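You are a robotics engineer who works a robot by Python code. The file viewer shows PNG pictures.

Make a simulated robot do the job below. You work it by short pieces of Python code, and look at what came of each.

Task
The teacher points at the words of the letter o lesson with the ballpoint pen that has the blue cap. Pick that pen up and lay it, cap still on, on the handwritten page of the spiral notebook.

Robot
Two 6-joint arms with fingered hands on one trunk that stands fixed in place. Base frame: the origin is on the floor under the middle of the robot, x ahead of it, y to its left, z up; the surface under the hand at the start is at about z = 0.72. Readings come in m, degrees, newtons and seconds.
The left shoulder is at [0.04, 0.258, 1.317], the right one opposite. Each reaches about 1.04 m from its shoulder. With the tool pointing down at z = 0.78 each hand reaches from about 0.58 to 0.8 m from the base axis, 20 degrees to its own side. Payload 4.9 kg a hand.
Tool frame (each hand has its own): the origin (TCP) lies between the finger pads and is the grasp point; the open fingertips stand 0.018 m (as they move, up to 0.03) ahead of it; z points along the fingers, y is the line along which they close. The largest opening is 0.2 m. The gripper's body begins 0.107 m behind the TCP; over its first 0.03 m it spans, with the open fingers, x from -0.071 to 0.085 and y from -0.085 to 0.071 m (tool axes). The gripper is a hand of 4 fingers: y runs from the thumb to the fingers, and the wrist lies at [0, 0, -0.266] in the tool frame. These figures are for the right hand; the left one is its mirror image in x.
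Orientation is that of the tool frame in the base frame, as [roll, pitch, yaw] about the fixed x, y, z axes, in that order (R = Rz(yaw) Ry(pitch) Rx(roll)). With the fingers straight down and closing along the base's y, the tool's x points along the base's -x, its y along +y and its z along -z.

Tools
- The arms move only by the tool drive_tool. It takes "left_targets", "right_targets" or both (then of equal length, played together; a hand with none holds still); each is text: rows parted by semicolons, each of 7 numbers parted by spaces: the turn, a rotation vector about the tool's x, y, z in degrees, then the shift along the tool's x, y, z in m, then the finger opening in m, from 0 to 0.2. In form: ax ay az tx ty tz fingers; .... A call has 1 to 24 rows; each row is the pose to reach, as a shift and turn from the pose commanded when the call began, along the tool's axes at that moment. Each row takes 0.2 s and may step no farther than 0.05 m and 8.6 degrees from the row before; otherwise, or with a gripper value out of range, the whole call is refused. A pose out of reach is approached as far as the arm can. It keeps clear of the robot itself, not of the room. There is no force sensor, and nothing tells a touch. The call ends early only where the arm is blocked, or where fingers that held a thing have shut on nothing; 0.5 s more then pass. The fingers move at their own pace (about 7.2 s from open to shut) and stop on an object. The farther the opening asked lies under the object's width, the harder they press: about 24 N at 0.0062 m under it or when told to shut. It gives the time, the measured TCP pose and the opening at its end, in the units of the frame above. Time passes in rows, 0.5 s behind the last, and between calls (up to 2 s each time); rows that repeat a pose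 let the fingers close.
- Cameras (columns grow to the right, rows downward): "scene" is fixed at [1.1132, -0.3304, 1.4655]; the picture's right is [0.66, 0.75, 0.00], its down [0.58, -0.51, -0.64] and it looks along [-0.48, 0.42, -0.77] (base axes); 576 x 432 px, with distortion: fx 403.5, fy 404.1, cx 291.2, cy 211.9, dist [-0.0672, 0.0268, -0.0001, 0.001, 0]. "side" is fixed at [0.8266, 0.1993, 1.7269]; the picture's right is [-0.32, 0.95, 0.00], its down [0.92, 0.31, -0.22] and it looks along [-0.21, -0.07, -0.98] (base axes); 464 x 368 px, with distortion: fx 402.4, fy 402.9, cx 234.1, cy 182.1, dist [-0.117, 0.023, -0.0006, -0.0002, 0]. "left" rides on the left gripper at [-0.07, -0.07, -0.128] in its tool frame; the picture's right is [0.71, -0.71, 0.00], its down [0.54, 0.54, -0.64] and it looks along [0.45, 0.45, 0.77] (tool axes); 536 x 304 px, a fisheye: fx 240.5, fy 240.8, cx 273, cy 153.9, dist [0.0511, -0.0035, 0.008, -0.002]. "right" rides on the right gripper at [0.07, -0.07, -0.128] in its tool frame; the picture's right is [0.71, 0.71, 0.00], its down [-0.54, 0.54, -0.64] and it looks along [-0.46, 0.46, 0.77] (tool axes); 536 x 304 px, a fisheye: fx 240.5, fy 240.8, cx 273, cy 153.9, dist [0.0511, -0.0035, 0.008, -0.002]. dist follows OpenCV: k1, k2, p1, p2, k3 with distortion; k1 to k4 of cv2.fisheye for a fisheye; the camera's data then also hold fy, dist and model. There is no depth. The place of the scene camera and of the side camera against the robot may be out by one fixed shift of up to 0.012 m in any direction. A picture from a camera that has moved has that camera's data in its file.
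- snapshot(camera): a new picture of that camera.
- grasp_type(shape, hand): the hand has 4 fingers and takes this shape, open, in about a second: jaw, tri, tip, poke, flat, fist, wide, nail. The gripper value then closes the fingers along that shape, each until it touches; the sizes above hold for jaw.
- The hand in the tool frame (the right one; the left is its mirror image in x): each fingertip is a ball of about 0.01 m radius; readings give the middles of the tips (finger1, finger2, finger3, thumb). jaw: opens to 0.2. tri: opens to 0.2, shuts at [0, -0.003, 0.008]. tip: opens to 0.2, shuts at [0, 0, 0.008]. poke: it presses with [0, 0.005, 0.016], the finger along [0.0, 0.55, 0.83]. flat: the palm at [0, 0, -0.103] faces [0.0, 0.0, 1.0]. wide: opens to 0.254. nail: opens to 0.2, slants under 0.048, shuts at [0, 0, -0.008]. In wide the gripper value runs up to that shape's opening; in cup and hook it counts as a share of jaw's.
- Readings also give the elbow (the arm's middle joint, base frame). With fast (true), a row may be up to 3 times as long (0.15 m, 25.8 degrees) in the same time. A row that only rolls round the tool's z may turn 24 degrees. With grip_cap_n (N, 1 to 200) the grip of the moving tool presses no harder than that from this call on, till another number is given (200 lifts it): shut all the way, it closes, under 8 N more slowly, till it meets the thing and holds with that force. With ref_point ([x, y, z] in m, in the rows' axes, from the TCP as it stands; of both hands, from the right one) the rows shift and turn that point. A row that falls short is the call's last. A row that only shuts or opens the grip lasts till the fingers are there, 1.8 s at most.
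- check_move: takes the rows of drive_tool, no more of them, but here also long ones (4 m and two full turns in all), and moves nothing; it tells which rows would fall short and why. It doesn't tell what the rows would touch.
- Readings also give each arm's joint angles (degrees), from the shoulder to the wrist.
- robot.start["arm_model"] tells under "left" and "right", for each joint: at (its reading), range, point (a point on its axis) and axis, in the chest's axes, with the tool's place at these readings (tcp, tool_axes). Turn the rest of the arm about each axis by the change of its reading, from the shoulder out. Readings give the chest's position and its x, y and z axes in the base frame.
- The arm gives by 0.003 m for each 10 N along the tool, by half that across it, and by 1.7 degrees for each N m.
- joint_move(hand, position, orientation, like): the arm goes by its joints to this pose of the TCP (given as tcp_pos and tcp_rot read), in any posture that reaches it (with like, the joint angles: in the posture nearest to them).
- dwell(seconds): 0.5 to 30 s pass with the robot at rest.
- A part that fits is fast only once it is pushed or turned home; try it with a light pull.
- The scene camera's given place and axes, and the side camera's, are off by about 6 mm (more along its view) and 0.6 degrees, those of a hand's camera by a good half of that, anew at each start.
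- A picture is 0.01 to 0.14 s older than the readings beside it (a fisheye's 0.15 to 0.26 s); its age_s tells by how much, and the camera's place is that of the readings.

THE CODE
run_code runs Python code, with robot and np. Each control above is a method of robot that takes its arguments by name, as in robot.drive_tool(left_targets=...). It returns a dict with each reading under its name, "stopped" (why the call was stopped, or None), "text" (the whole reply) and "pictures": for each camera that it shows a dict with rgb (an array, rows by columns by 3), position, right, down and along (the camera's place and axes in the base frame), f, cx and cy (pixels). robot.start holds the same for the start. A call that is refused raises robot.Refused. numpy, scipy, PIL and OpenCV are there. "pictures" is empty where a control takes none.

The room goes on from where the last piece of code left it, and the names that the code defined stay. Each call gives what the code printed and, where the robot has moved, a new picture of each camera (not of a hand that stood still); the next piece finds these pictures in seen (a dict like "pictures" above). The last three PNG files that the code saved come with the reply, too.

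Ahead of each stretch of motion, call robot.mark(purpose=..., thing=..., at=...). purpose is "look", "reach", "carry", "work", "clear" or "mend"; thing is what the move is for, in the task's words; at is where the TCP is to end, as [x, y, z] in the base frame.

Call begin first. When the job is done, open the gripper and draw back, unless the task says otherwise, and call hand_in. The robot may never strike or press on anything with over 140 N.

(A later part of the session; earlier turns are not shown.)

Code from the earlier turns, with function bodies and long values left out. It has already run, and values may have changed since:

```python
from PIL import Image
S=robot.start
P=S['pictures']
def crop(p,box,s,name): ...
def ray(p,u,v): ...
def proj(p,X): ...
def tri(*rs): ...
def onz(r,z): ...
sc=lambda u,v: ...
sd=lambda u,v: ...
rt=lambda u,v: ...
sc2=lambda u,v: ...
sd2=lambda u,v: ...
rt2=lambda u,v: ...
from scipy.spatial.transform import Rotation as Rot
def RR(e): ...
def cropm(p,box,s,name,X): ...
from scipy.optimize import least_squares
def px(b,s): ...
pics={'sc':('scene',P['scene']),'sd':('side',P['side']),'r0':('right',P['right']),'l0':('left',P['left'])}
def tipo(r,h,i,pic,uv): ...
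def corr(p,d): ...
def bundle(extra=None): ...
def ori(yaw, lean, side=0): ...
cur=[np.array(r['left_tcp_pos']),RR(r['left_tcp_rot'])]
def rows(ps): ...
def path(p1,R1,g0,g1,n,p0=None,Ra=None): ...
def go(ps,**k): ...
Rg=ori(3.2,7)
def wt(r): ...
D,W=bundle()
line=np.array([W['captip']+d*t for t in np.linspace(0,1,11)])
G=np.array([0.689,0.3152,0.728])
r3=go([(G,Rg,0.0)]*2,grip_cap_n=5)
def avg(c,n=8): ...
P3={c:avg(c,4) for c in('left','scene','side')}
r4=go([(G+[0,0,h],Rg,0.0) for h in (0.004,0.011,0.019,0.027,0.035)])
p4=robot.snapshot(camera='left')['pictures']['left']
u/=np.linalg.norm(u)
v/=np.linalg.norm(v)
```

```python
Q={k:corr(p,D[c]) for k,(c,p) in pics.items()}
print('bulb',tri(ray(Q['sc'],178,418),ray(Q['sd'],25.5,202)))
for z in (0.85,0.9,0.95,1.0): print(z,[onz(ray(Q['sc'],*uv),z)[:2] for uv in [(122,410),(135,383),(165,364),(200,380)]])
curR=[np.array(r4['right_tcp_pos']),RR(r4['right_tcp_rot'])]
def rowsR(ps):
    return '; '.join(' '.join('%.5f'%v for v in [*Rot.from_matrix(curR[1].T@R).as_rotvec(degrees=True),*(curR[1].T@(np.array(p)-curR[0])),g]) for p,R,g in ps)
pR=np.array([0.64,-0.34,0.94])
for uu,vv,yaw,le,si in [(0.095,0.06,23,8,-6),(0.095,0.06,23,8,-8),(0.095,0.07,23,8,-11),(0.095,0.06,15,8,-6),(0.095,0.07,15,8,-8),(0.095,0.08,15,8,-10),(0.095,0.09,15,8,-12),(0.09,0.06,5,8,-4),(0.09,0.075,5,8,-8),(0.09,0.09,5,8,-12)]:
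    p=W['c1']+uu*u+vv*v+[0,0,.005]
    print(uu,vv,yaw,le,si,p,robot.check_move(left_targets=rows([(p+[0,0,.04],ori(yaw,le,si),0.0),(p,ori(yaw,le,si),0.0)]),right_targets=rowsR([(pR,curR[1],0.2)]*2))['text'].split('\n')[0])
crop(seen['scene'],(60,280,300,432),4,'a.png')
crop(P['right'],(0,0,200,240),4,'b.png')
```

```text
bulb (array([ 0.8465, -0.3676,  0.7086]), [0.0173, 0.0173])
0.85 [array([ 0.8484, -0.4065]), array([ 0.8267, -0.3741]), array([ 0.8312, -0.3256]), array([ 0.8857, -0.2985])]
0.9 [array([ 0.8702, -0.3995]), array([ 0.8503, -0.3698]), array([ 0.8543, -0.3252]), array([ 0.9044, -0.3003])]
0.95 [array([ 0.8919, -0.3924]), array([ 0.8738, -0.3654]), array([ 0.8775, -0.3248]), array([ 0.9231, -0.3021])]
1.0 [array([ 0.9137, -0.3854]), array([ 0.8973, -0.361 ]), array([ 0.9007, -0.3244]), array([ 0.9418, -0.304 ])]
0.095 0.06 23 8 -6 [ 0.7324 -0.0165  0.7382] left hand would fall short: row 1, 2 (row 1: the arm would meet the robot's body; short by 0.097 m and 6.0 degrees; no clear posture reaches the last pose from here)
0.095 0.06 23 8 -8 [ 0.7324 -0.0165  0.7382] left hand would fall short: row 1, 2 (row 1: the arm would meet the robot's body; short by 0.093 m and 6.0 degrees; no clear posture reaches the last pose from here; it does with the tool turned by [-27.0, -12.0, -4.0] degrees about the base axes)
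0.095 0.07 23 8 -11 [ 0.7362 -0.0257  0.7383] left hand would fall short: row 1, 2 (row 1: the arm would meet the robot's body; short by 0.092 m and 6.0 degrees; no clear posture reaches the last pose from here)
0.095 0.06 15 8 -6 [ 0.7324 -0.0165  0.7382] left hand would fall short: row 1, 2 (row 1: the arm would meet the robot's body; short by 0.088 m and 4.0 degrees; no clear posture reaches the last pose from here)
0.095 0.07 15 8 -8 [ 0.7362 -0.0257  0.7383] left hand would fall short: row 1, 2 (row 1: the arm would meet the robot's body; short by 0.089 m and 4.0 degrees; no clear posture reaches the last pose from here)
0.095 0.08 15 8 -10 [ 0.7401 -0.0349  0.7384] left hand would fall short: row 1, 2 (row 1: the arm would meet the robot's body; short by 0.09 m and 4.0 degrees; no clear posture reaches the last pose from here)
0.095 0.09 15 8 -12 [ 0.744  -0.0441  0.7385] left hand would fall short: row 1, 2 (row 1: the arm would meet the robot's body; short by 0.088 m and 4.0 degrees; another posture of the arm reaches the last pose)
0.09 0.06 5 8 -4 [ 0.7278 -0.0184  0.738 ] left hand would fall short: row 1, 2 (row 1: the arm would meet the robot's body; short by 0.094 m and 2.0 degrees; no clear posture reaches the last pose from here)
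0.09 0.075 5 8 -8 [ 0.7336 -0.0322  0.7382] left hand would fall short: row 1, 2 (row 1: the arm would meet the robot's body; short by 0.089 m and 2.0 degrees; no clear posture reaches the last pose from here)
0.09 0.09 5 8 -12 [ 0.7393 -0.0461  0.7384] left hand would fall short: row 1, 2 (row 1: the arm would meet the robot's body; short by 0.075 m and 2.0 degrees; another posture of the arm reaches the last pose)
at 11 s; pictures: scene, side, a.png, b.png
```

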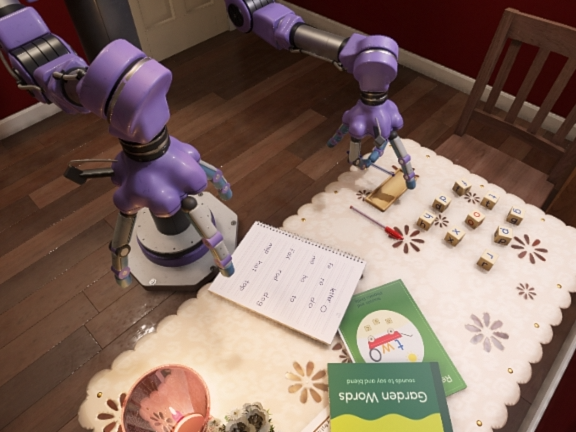

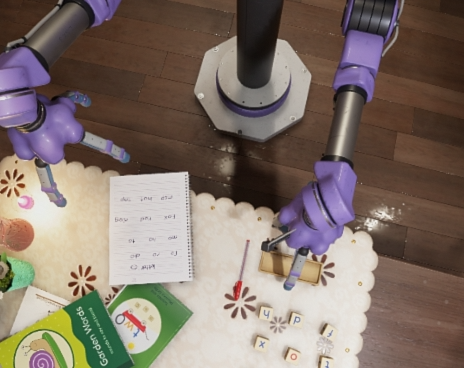

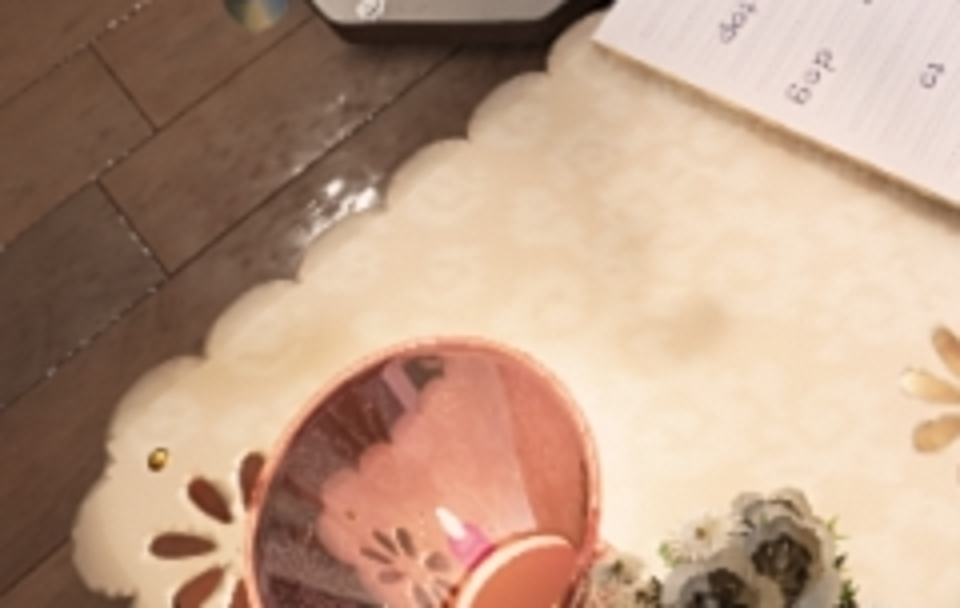

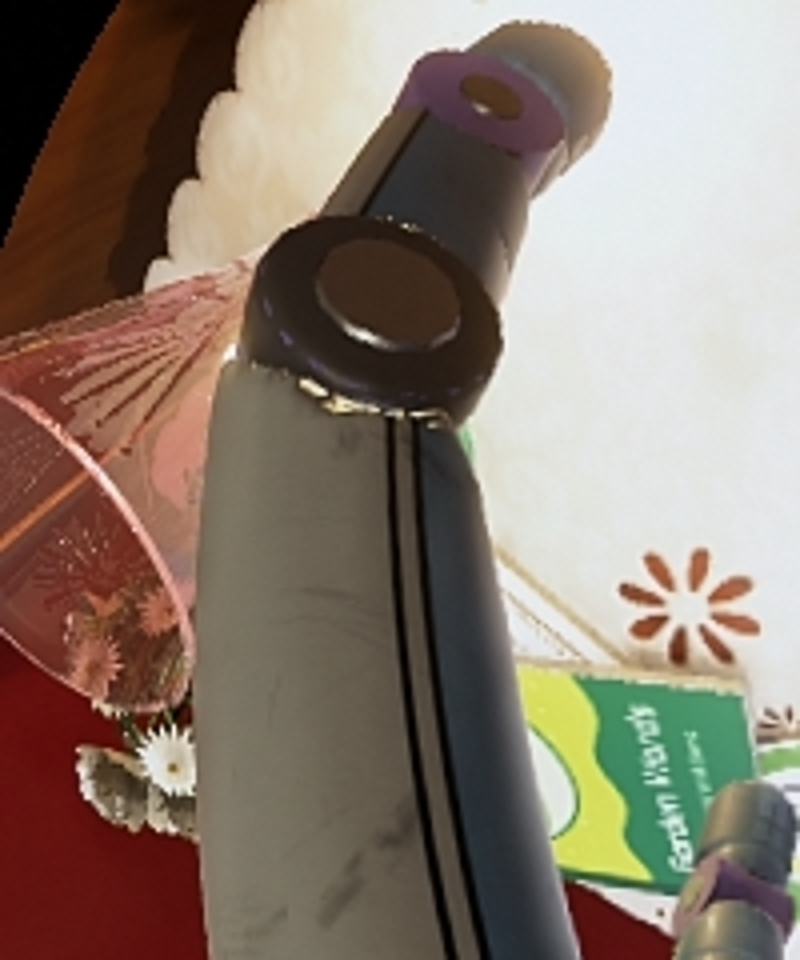

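```python
M=S['arm_model']['left']; ch=np.array(S['chest position'])
def fk(q):
    T=np.eye(4); pts=[]
    for i in range(7):
        pts.append((T@np.r_[M['point'][i],1])[:3]+ch)
        R=Rot.from_rotvec(np.array(M['axis'][i])*np.radians(q[i]-M['at'][i])).as_matrix(); A=np.eye(4);A[:3,:3]=R;A[:3,3]=np.array(M['point'][i])-R@M['point'][i];T=T@A
    return (T@np.r_[M['tcp'],1])[:3]+ch,T[:3,:3]@np.array(M['tool_axes']).T,pts
def ik(p,R,q0):
    o=least_squares(lambda q:np.r_[(fk(q)[0]-p)*5,Rot.from_matrix(fk(q)[1]@R.T).as_rotvec(),q[2]*.01],q0); return o.x,o.cost
q=np.array(r4['left_joint angles']); print(fk(q)[0])
for p,a in [((0.7324,-0.0165,0.778),(23,8,-8)),((0.7324,-0.0165,0.738),(23,8,-8)),((0.7324,-0.0165,0.738),(23,8,-14)),((0.7324,-0.0165,0.76),(23,8,-14)),((0.7504,-0.0196,0.7867),(23,4,-15)),((0.74,-0.02,0.737),(23,5,-10)),((0.65,-0.0165,0.6),(23,8,-8)),((0.72,0.06,0.778),(23,8,-8)),((0.65,0.06,0.62),(23,8,-8)),((0.74,-0.02,0.738),(5,8,-10)),((0.74,-0.02,0.738),(-10,10,-8))]:
    qq,c=ik(np.array(p),ori(*a),q)
    print(p,a,qq.round(1),round(c,6),fk(qq)[2][3],robot.check_move(left_targets=rows([(p,ori(*a),0.0)]))['text'].split('\n')[0])
for y in (-0.05,0.0,0.05,0.1): print(y,robot.check_move(right_targets=rowsR([((0.66,y,0.93),curR[1],0.2)]))['text'].split('\n')[0])
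```

```text
[0.6881 0.3146 0.7627]
(0.7324, -0.0165, 0.778) (23, 8, -8) [ 44.5 -21.4   0.   40.2 139.4  90.2 -78.2] 0.0 [0.3069 0.122  1.0918] left hand would fall short: row 1 (row 1: the arm would meet the robot's body; short by 0.093 m and 6.0 degrees; no clear posture reaches the last pose from here)
(0.7324, -0.0165, 0.738) (23, 8, -8) [ 47.6 -20.3  -0.   29.5 144.2  80.3 -72.8] 0.0 [0.3206 0.129  1.1046] left hand would fall short: row 1 (row 1: the arm would meet the robot's body; short by 0.078 m and 5.0 degrees; no clear posture reaches the last pose from here; it does with the tool turned by [-27.0, -12.0, -4.0] degrees about the base axes)
(0.7324, -0.0165, 0.738) (23, 8, -14) [ 41.5 -19.1  -0.   39.4 149.4  80.6 -77.9] 0.0 [0.2985 0.1362 1.0745] left hand would fall short: row 1 (row 1: the arm would meet the robot's body; short by 0.066 m and 4.0 degrees; no clear posture reaches the last pose from here)
(0.7324, -0.0165, 0.76) (23, 8, -14) [ 40.4 -19.7   0.   44.4 147.   85.4 -80. ] 0.0 [0.2928 0.1324 1.0704] left hand would fall short: row 1 (row 1: the arm would meet the robot's body; short by 0.075 m and 5.0 degrees; no clear posture reaches the last pose from here; it does with the tool turned by [-27.0, -12.0, -4.0] degrees about the base axes)
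(0.7504, -0.0196, 0.7867) (23, 4, -15) [ 48.5 -18.    0.   35.5 152.5  87.2 -80.2] 0.0 [0.3275 0.1429 1.1059] every row is in reach
(0.74, -0.02, 0.737) (23, 5, -10) [ 57.4 -18.6   0.   12.5 154.2  72.1 -70.2] 0.0 [0.3559 0.1396 1.1538] every row is in reach
(0.65, -0.0165, 0.6) (23, 8, -8) [ 37.4 -19.9  -0.   24.7 146.2  62.7 -64.8] 0.0 [0.2794 0.1312 1.058 ] left hand would fall short: row 1 (row 1: the arm would meet the robot's body; short by 0.141 m and 8.0 degrees; no clear posture reaches the last pose from here)
(0.72, 0.06, 0.778) (23, 8, -8) [ 36.5 -16.6  -0.   55.5 139.   98.6 -88.5] 0.0 [0.2794 0.1518 1.0488] left hand would fall short: row 1 (row 1: the arm would meet the robot's body; short by 0.023 m and 2.0 degrees; no clear posture reaches the last pose from here; it does with the tool turned by [-14.0, -6.0, -2.0] degrees about the base axes)
(0.65, 0.06, 0.62) (23, 8, -8) [ 27.1 -15.5   0.   47.  146.9  75.9 -78.9] 0.0 [0.2331 0.1587 1.0115] left hand would fall short: row 1 (row 1: the arm would meet the robot's body; short by 0.06 m and 4.0 degrees; no clear posture reaches the last pose from here; it does with the tool turned by [-27.0, -12.0, -4.0] degrees about the base axes)
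(0.74, -0.02, 0.738) (5, 8, -10) [ 52.6 -18.2  -0.   21.3 154.2  76.2 -92. ] 0.0 [0.3417 0.1421 1.1272] every row is in reach
(0.74, -0.02, 0.738) (-10, 10, -8) [  53.5  -18.    -0.    19.8  155.2   75.6 -107. ] 0.0 [0.345  0.1433 1.1318] every row is in reach
-0.05 right hand would fall short: row 1 (row 1: the arm would meet the robot's body; short by 0.06 m and 0.0 degrees; no clear posture reaches the last pose from here; it does with the tool turned by [8.0, 12.0, 0.0] degrees about the base axes)
0.0 right hand would fall short: row 1 (row 1: the arm would meet the robot's body; short by 0.105 m and 0.0 degrees; no clear posture reaches the last pose from here; it does with the tool turned by [29.0, 5.0, 0.0] degrees about the base axes)
0.05 right hand would fall short: row 1 (row 1: the arm would meet the robot's body; short by 0.152 m and 0.0 degrees; no clear posture reaches the last pose from here)
0.1 right hand would fall short: row 1 (row 1: the arm would meet the robot's body; short by 0.199 m and 0.0 degrees; no clear posture reaches the last pose from here)
at 11 s; pictures: scene, side
```

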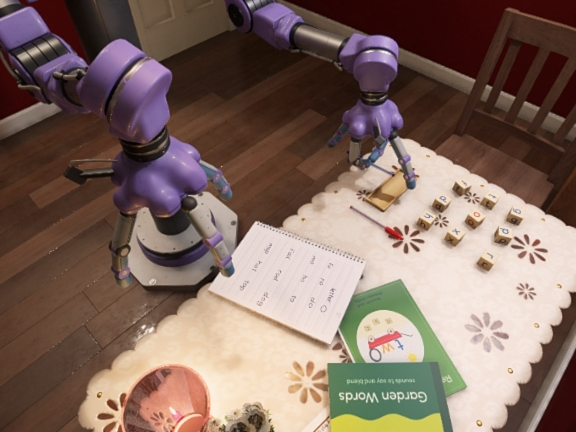

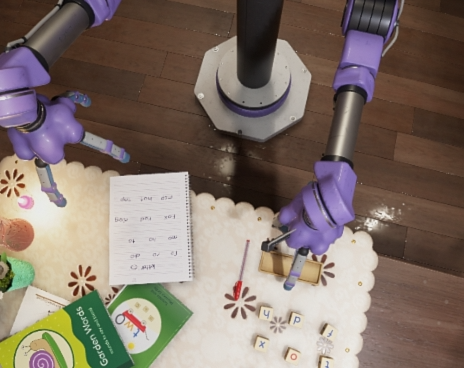

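```python
import itertools
for uu,vv,yaw,le,si in itertools.product([0.092,0.098],[0.07,0.085,0.1],[5,15,23],[7.5],[-8,-11,-14]):
    p=W['c1']+uu*u+vv*v+[0,0,.004]; R=ori(yaw,le,si)
    qq,c=ik(p,R,q)
    if c>1e-8 or qq[3]<12: continue
    t=[robot.check_move(left_targets=rows([((0.76,0.1,0.785),R,0),(p+[0,0,h],R,0.0)]))['text'].startswith('every') for h in (0,0.025)]
    if any(t): print(uu,vv,yaw,le,si,p,qq[[0,1,3]].round(1),t,'rear u',((p+0.125*R[:,0]-W['c1'])@u).round(3))
```

```text
0.092 0.07 5 7.5 -11 [ 0.7335 -0.0268  0.7372] [ 50.4 -18.5  24.8] [True, False] rear u -0.026
0.092 0.07 5 7.5 -14 [ 0.7335 -0.0268  0.7372] [ 48.3 -17.7  28.3] [True, False] rear u -0.026
0.092 0.085 5 7.5 -14 [ 0.7393 -0.0407  0.7374] [ 55.2 -18.1  16. ] [True, False] rear u -0.026
0.098 0.07 5 7.5 -11 [ 0.739  -0.0245  0.7374] [ 53.6 -18.1  19.4] [True, False] rear u -0.02
0.098 0.07 5 7.5 -14 [ 0.739  -0.0245  0.7374] [ 50.8 -17.2  24.2] [True, True] rear u -0.02
0.098 0.07 15 7.5 -8 [ 0.739  -0.0245  0.7374] [ 55.9 -19.5  15.1] [True, False] rear u -0.025
0.098 0.085 15 7.5 -14 [ 0.7448 -0.0384  0.7376] [ 52.6 -18.7  20.4] [True, False] rear u -0.025
at 11 s; pictures: scene, side
```

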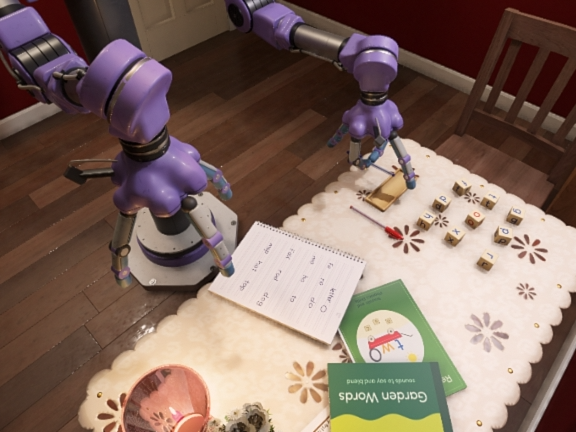

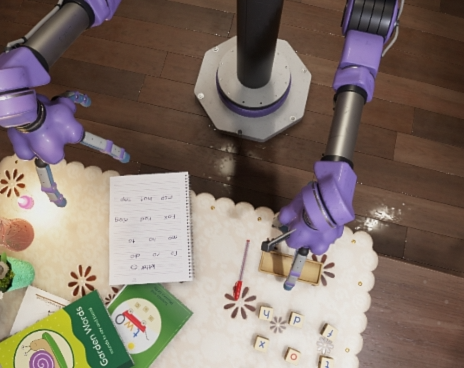

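```python
PL=W['c1']+0.096*u+0.066*v; print('page point',PL)
Rp=ori(7,7,-11); Pp=PL+[0,0,0.006]
Rh=ori(7,4.5,-11); Ph=Pp+[0.002,0.008,0.024]
def carry(n=22):
    p0=cur[0]; c1=p0+[0.035,-0.07,0.04]; c2=Ph+[0.02,0.09,0.03]
    w=Rot.from_matrix(cur[1].T@Rh).as_rotvec(); out=[]
    for i in range(1,n+1):
        t=i/n; s=t*t*(3-2*t)
        out.append(((1-s)**3*p0+3*s*(1-s)**2*c1+3*s*s*(1-s)*c2+s**3*Ph,cur[1]@Rot.from_rotvec(w*s).as_matrix(),0.0))
    return out
ps=carry()
print(robot.check_move(left_targets=rows(ps+[(Pp,Rp,0),(Pp-[0,0,.004],Rp,0)]))['text'])
for p,R,_ in ps[::3]+[(Pp,Rp,0)]: print(p,ik(p,R,q)[0].round(1))
```

```text
page point [ 0.7356 -0.0216  0.7333]
every row is in reach
left fingertips at the last pose, as now bent (base frame): [[0.856, -0.008, 0.748], [0.734, -0.011, 0.741], [0.61, -0.038, 0.719], [0.736, -0.029, 0.745]]
[0.6896 0.3139 0.7637] [  30.9    5.5   -0.    65.6  149.7  108.9 -124. ]
[0.6981 0.2948 0.7723] [  32.5    3.9   -0.    64.5  148.6  109.7 -123.5]
[0.7132 0.2504 0.7836] [  35.5    0.2    0.    61.4  146.9  109.9 -121.4]
[0.7294 0.1835 0.7894] [  39.4   -5.1    0.    55.6  145.8  107.3 -116.6]
[0.7406 0.1078 0.7866] [  43.7  -10.4   -0.    46.9  146.7  101.5 -109.3]
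[0.7435 0.0425 0.7775] [  48.   -14.4    0.    37.   149.4   93.9 -101.7]
[0.7402 0.0007 0.7677] [ 51.2 -16.8  -0.   29.1 152.2  87.5 -96.2]
[ 0.7376 -0.0136  0.7633] [ 52.3 -17.5   0.   26.2 153.4  85.1 -94.3]
[ 0.7356 -0.0216  0.7393] [ 50.8 -18.2   0.   24.7 154.   78.6 -91.5]
at 11 s; pictures: scene, side
```

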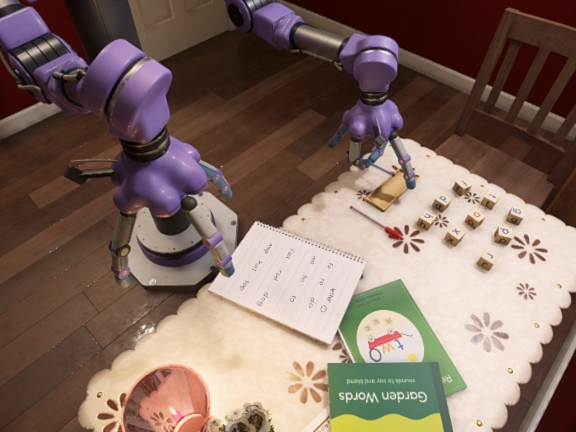

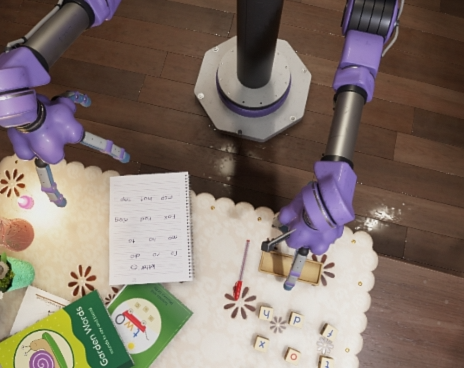

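```python
Ph=Pp+[0.003,0.009,0.028]; ps=carry(20)
t=robot.check_move(left_targets=rows(ps+[(Pp,Rp,0)]))['text']; assert t.startswith('every'),t
robot.mark(purpose='carry',thing='ballpoint pen with the blue cap',at=Pp.tolist())
r5=go(ps)
P5={c:avg(c,3) for c in('left','scene','side')}
X=np.vstack([list(W.values()),wt(r5)])
cropm(corr(P5['left'],D['left']),(100,0,460,260),3,'a.png',X)
cropm(corr(P5['scene'],D['scene']),(195,165,385,355),5,'b.png',X)
cropm(corr(P5['side'],D['side']),(85,140,235,300),6,'c.png',X)
```

```text
stopped None aim [ 0.7386 -0.0126  0.7673] [-169.     4.5 -173. ]
time_s: 14.8
left_tcp_pos: [0.7395, -0.0135, 0.7678]
left_tcp_rot: [-169.2, 4.7, -173.0]
left_finger_gap: 0.0
left_shape: nail
left_fingertips: [[-0.122, 0.0002, 0.0032], [0.0, 0.0099, -0.0068], [0.1277, 0.0001, 0.0014], [0.0, -0.0086, -0.0073]]
left_joint angles: [52.4, -17.5, 0.0, 26.5, 153.0, 85.6, -94.5]
left_elbow: [0.3437, 0.1462, 1.1266]
left joints allow a turn about the tool's z of: [70.0, -260.0]
at 15 s; pictures: scene, left, side, a.png, b.png, c.png
```

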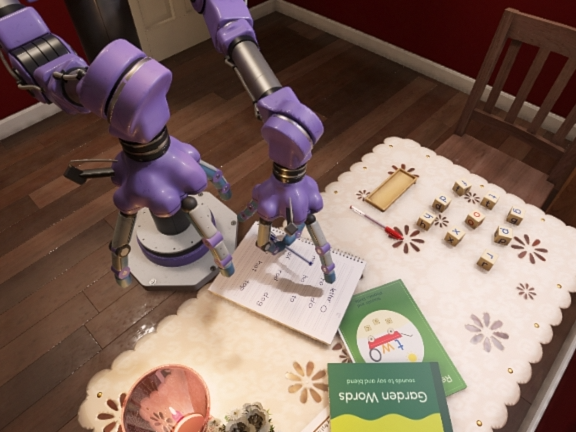

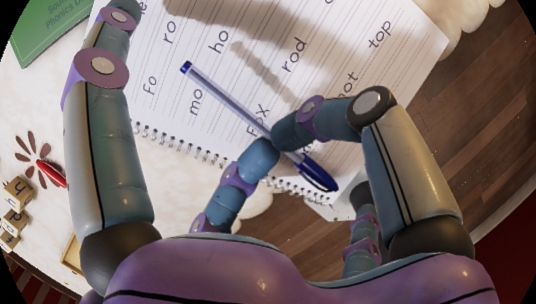

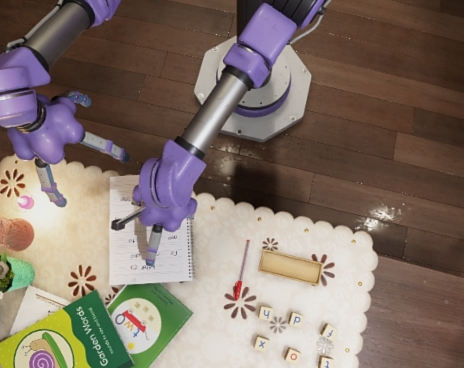

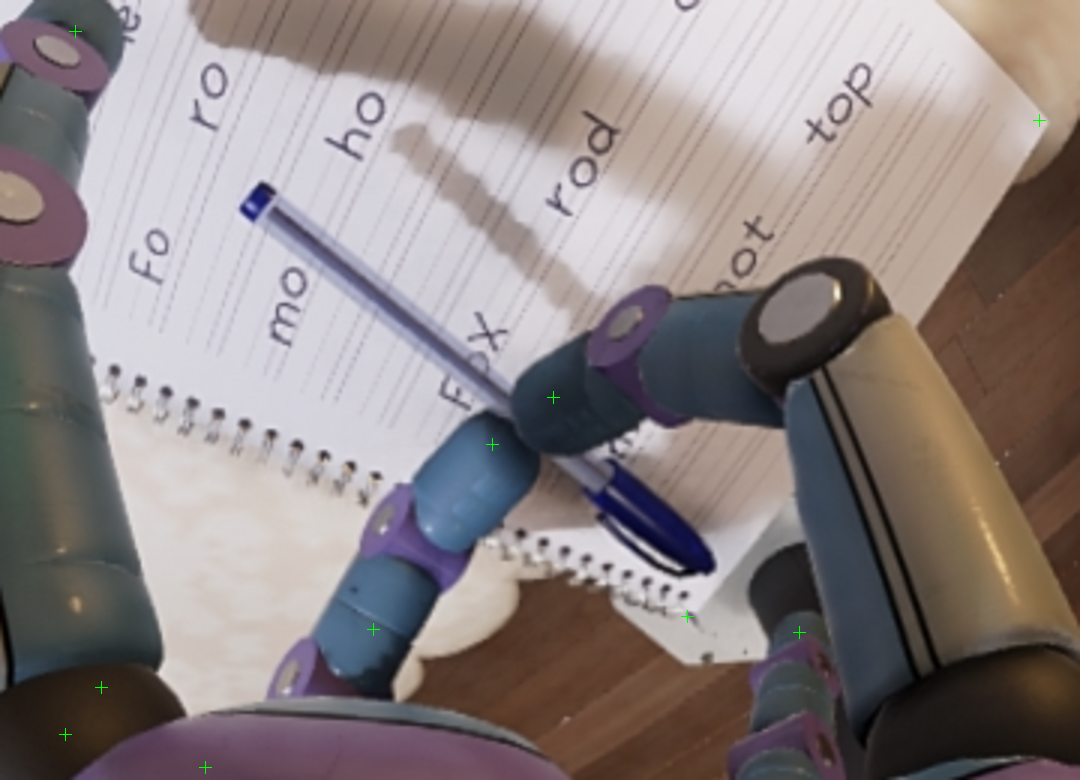

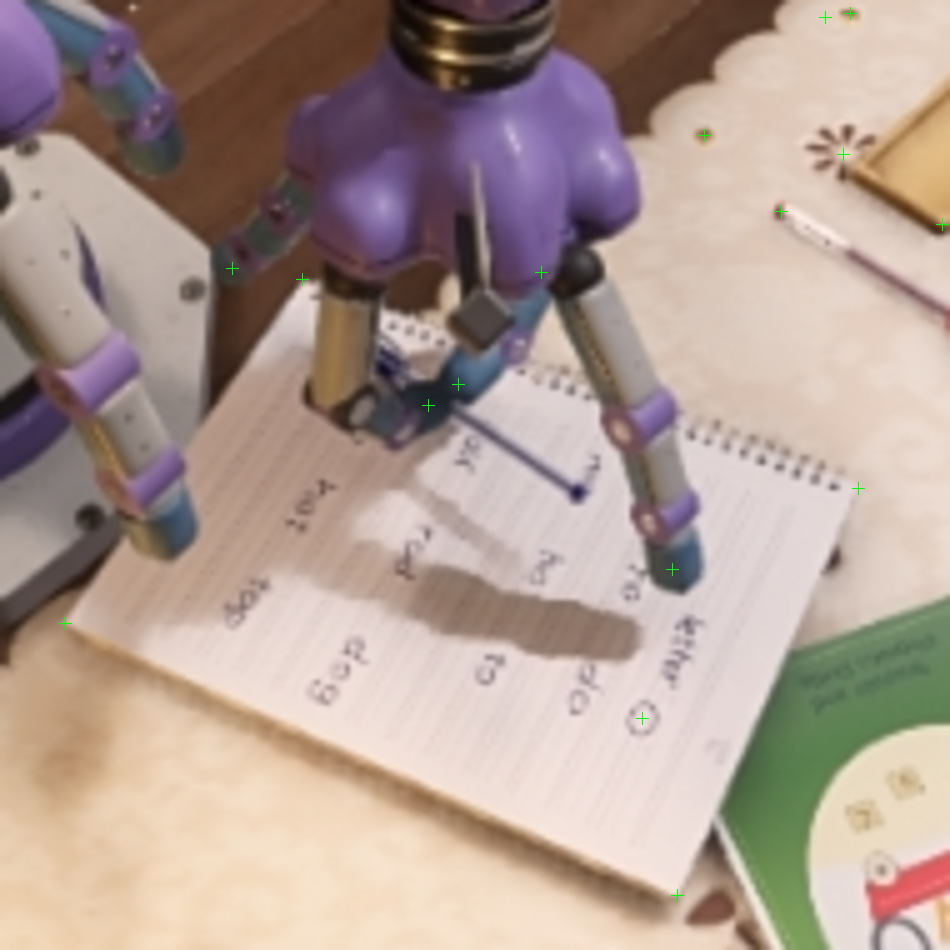

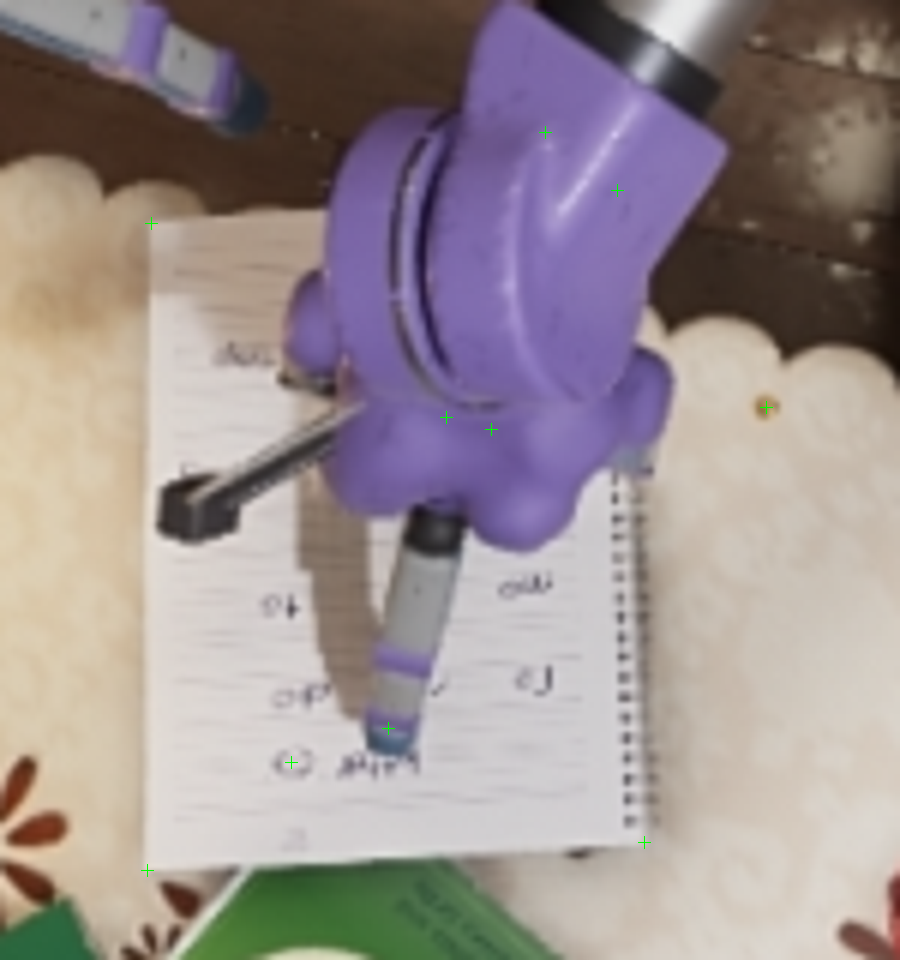

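```python
Pq=Pp+[-0.001,0,-0.0005]
ps=path(Pq,Rp,0,0,7)
t=robot.check_move(left_targets=rows(ps))['text']; assert t.startswith('every'),t
r6=go(ps)
P6={c:avg(c,3) for c in('left','scene','side')}
X=np.vstack([list(W.values()),wt(r6)])
cropm(corr(P6['left'],D['left']),(100,0,460,260),3,'a.png',X)
cropm(corr(P6['scene'],D['scene']),(195,165,385,355),5,'b.png',X)
```

```text
stopped None aim [ 0.7346 -0.0216  0.7388] [-169.    7. -173.]
time_s: 16.5
left_tcp_pos: [0.7365, -0.0206, 0.7396]
left_tcp_rot: [-168.8, 6.9, -173.0]
left_finger_gap: 0.0
left_shape: nail
left_fingertips: [[-0.122, 0.0002, 0.0032], [0.0, 0.0099, -0.0068], [0.1277, 0.0001, 0.0014], [0.0, -0.0086, -0.0073]]
left_joint angles: [50.8, -18.1, 0.0, 24.7, 154.3, 78.8, -91.8]
left_elbow: [0.3351, 0.1424, 1.1172]
left joints allow a turn about the tool's z of: [80.0, -260.0]
at 16 s; pictures: scene, left, side, a.png, b.png
```

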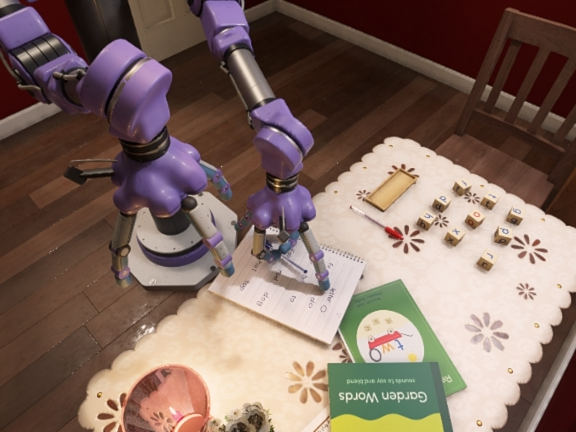

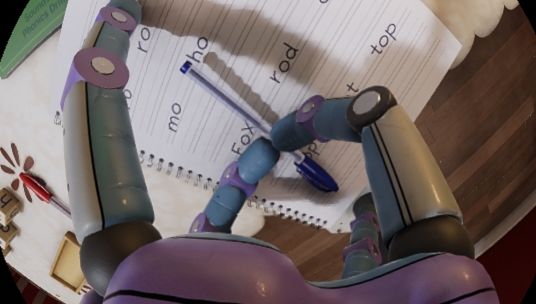

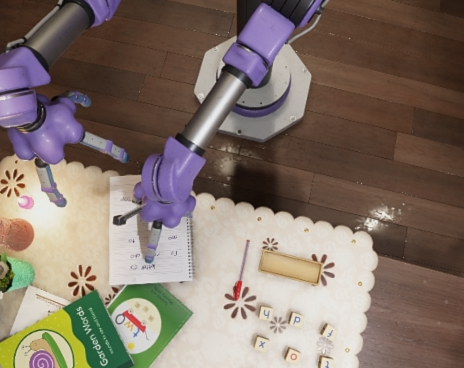

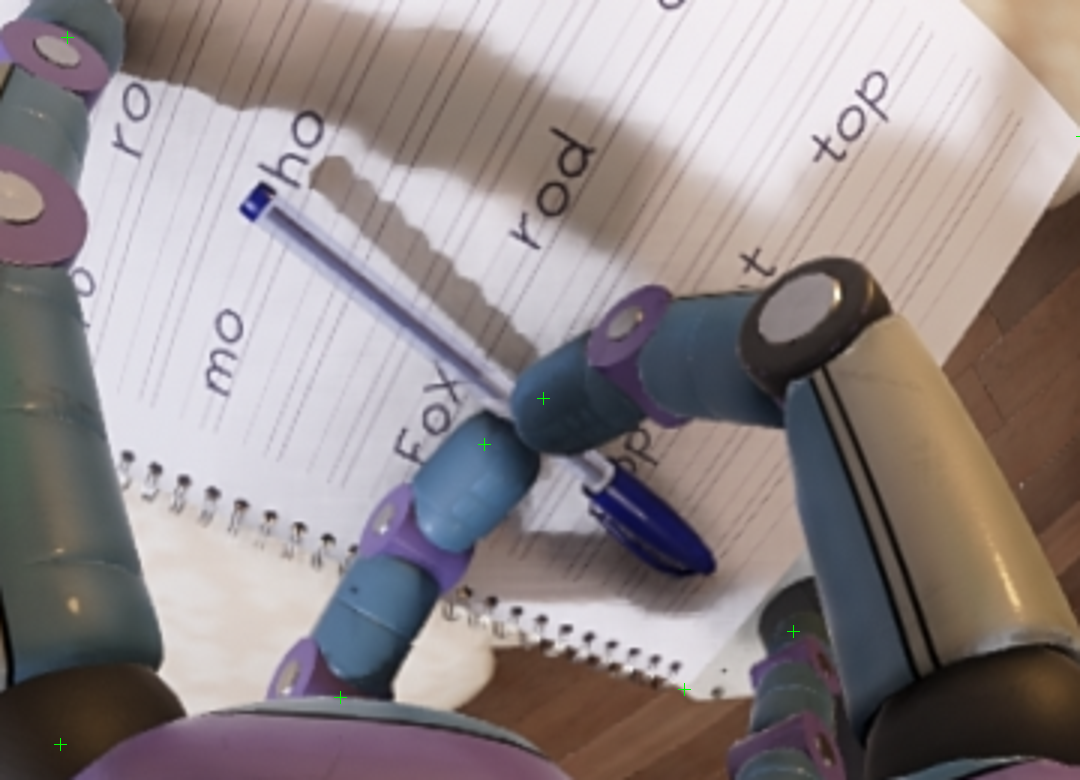

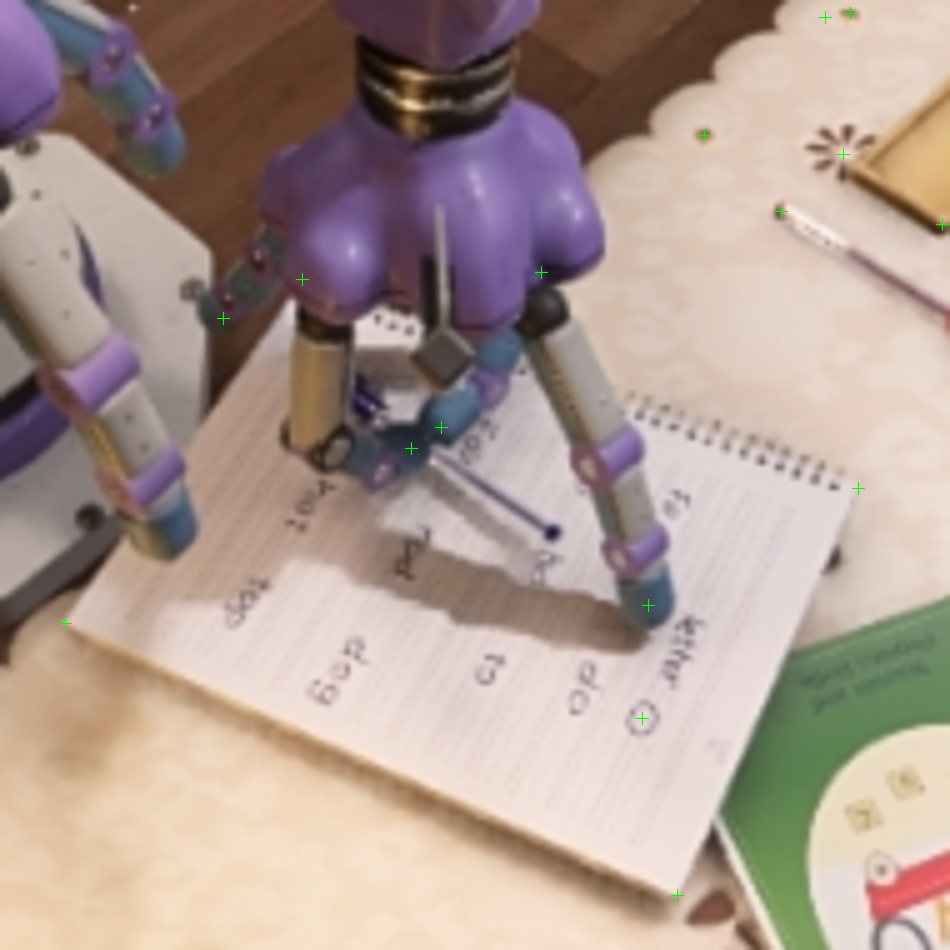

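```python
Pc=np.array([0.71,0.20,0.90])
robot.mark(purpose='clear',thing='ballpoint pen with the blue cap',at=Pc.tolist())
r7=go([(Pq,Rp,0.018)]*2)
P7={c:avg(c,3) for c in('left','scene','side')}
X=np.vstack([list(W.values()),wt(r7)])
cropm(corr(P7['left'],D['left']),(100,0,460,260),3,'a.png',X)
cropm(corr(P7['scene'],D['scene']),(195,165,385,355),5,'b.png',X)
```

```text
stopped None aim [ 0.7346 -0.0216  0.7388] [-169.    7. -173.]
time_s: 18.2
left_tcp_pos: [0.7362, -0.0203, 0.7393]
left_tcp_rot: [-168.8, 6.9, -173.0]
left_finger_gap: 0.0164
left_shape: nail
left_fingertips: [[-0.1436, 0.0, -0.0105], [0.0002, 0.019, -0.0069], [0.1456, -0.0002, -0.0133], [0.0001, -0.019, -0.0075]]
left_joint angles: [50.7, -18.1, 0.0, 24.8, 154.3, 78.8, -91.8]
left_elbow: [0.3338, 0.1451, 1.1179]
left joints allow a turn about the tool's z of: [80.0, -260.0]
at 18 s; pictures: scene, left, side, a.png, b.png
```

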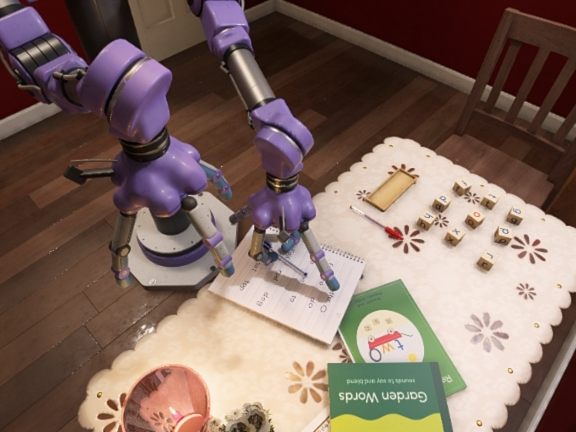

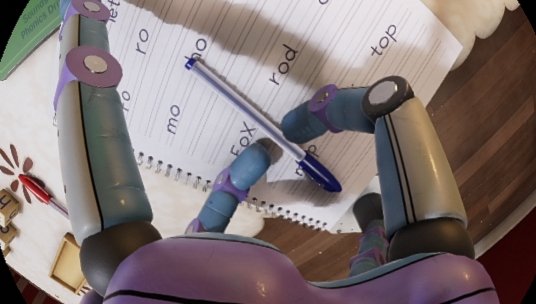

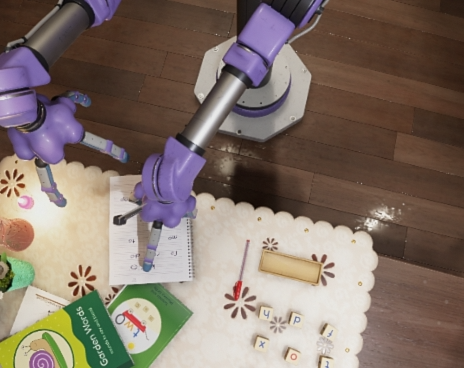

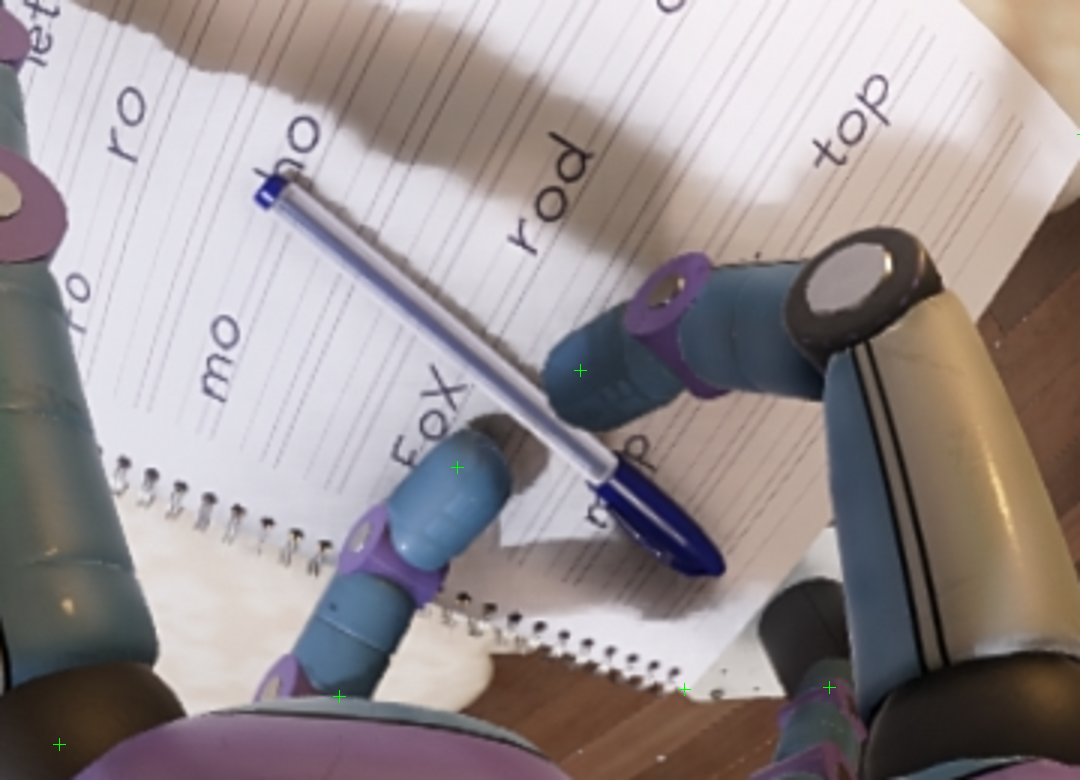

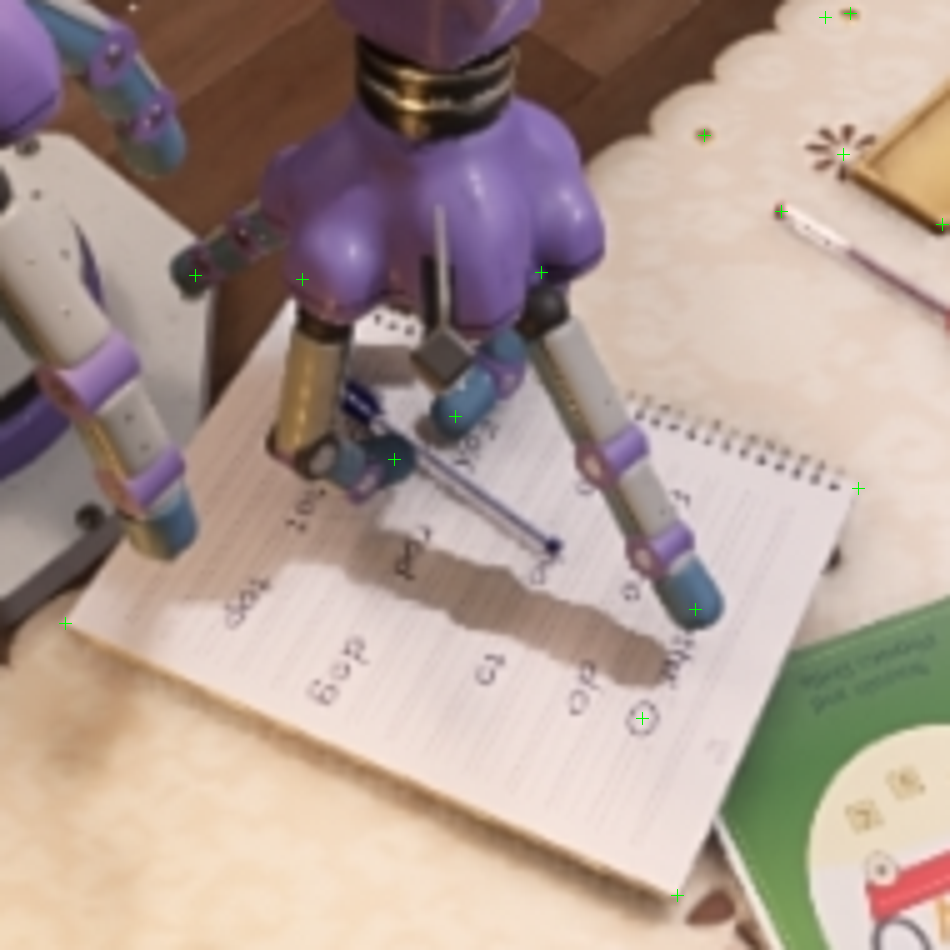

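```python
from scipy.interpolate import PchipInterpolator
from scipy.spatial.transform import Slerp
ts=[0,4,7,14]
pp=PchipInterpolator(ts,np.array([Pq,Pq+[0.003,0.007,0.028],[0.748,0.04,0.815],Pc]))
ss=Slerp(ts,Rot.from_matrix(np.array([Rp,Rh,ori(7,4,-9),ori(7,6,0)])))
ps=[(pp(i),ss(i).as_matrix(),float(np.interp(i,ts,[0.018,0.028,0.045,0.085]))) for i in range(1,15)]
t=robot.check_move(left_targets=rows(ps))['text']; assert t.startswith('every'),t
r8=go(ps)
P8={c:avg(c,3) for c in('scene','side')}
crop(P8['scene'],(195,205,385,355),5,'a.png')
crop(P8['side'],(95,160,215,300),7,'b.png')
Image.fromarray(np.hstack([P['scene']['rgb'][130:,190:],P8['scene']['rgb'][130:,190:]])).resize((1544,604),Image.BICUBIC).save('c.png')
```

```text
stopped None aim [0.71 0.2  0.9 ] [ 180.    6. -173.]
time_s: 21.5
left_tcp_pos: [0.7076, 0.2009, 0.9002]
left_tcp_rot: [-179.9, 6.1, -172.7]
left_finger_gap: 0.0841
left_shape: nail
left_fingertips: [[-0.1433, -0.0002, -0.0108], [0.0005, 0.0519, 0.0078], [0.1456, -0.0002, -0.0133], [-0.0002, -0.0516, 0.0079]]
left_joint angles: [38.8, -6.6, 0.0, 72.6, 124.3, 133.5, -130.3]
left_elbow: [0.2983, 0.2155, 1.0492]
left joints allow a turn about the tool's z of: [40.0, -300.0]
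at 22 s; pictures: scene, left, side, a.png, b.png, c.png
```

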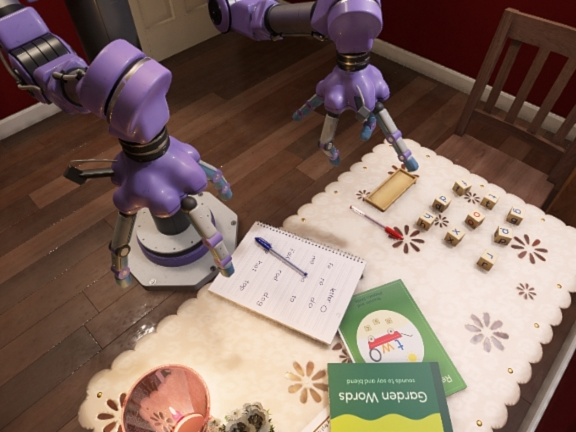

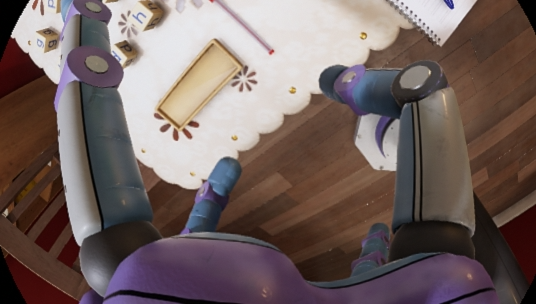

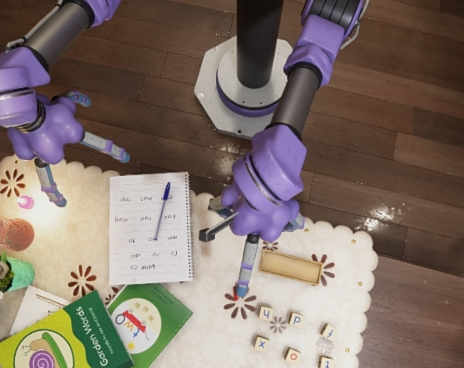

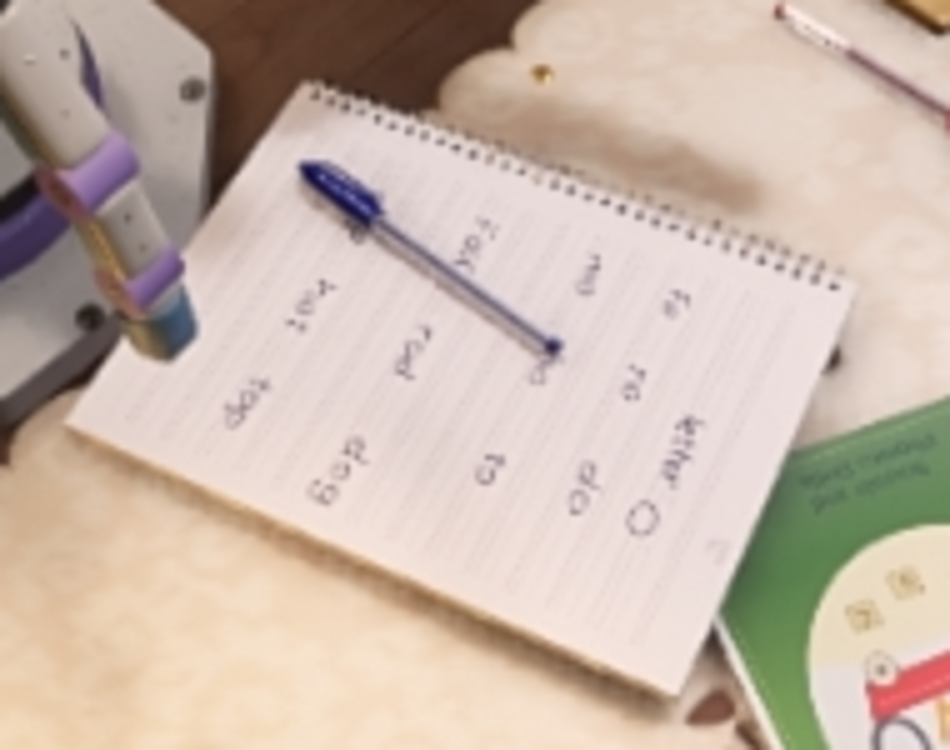

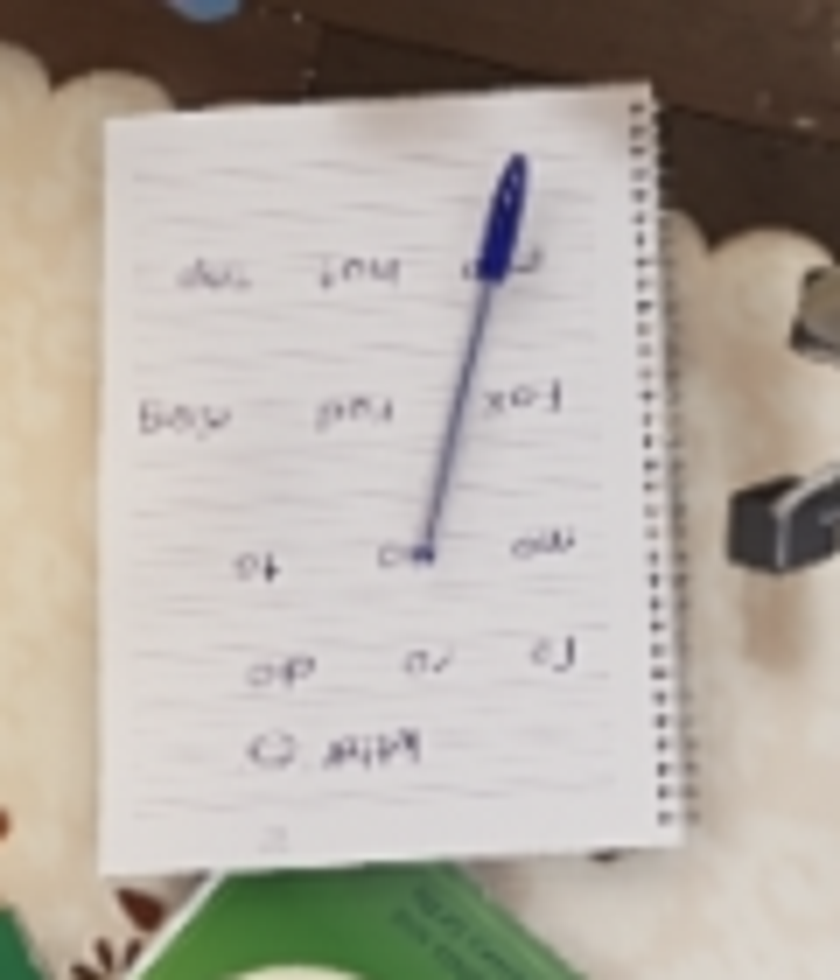

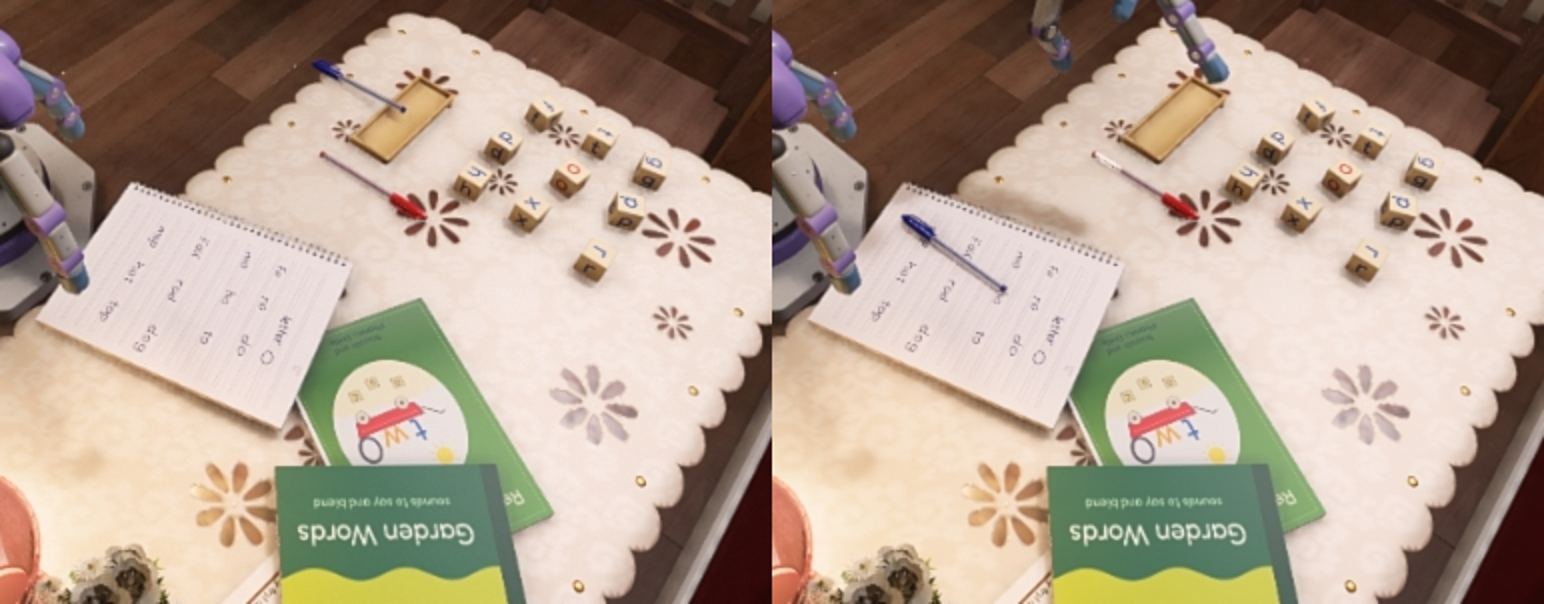

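Request:
hand_in()

```text
Handed in.
```

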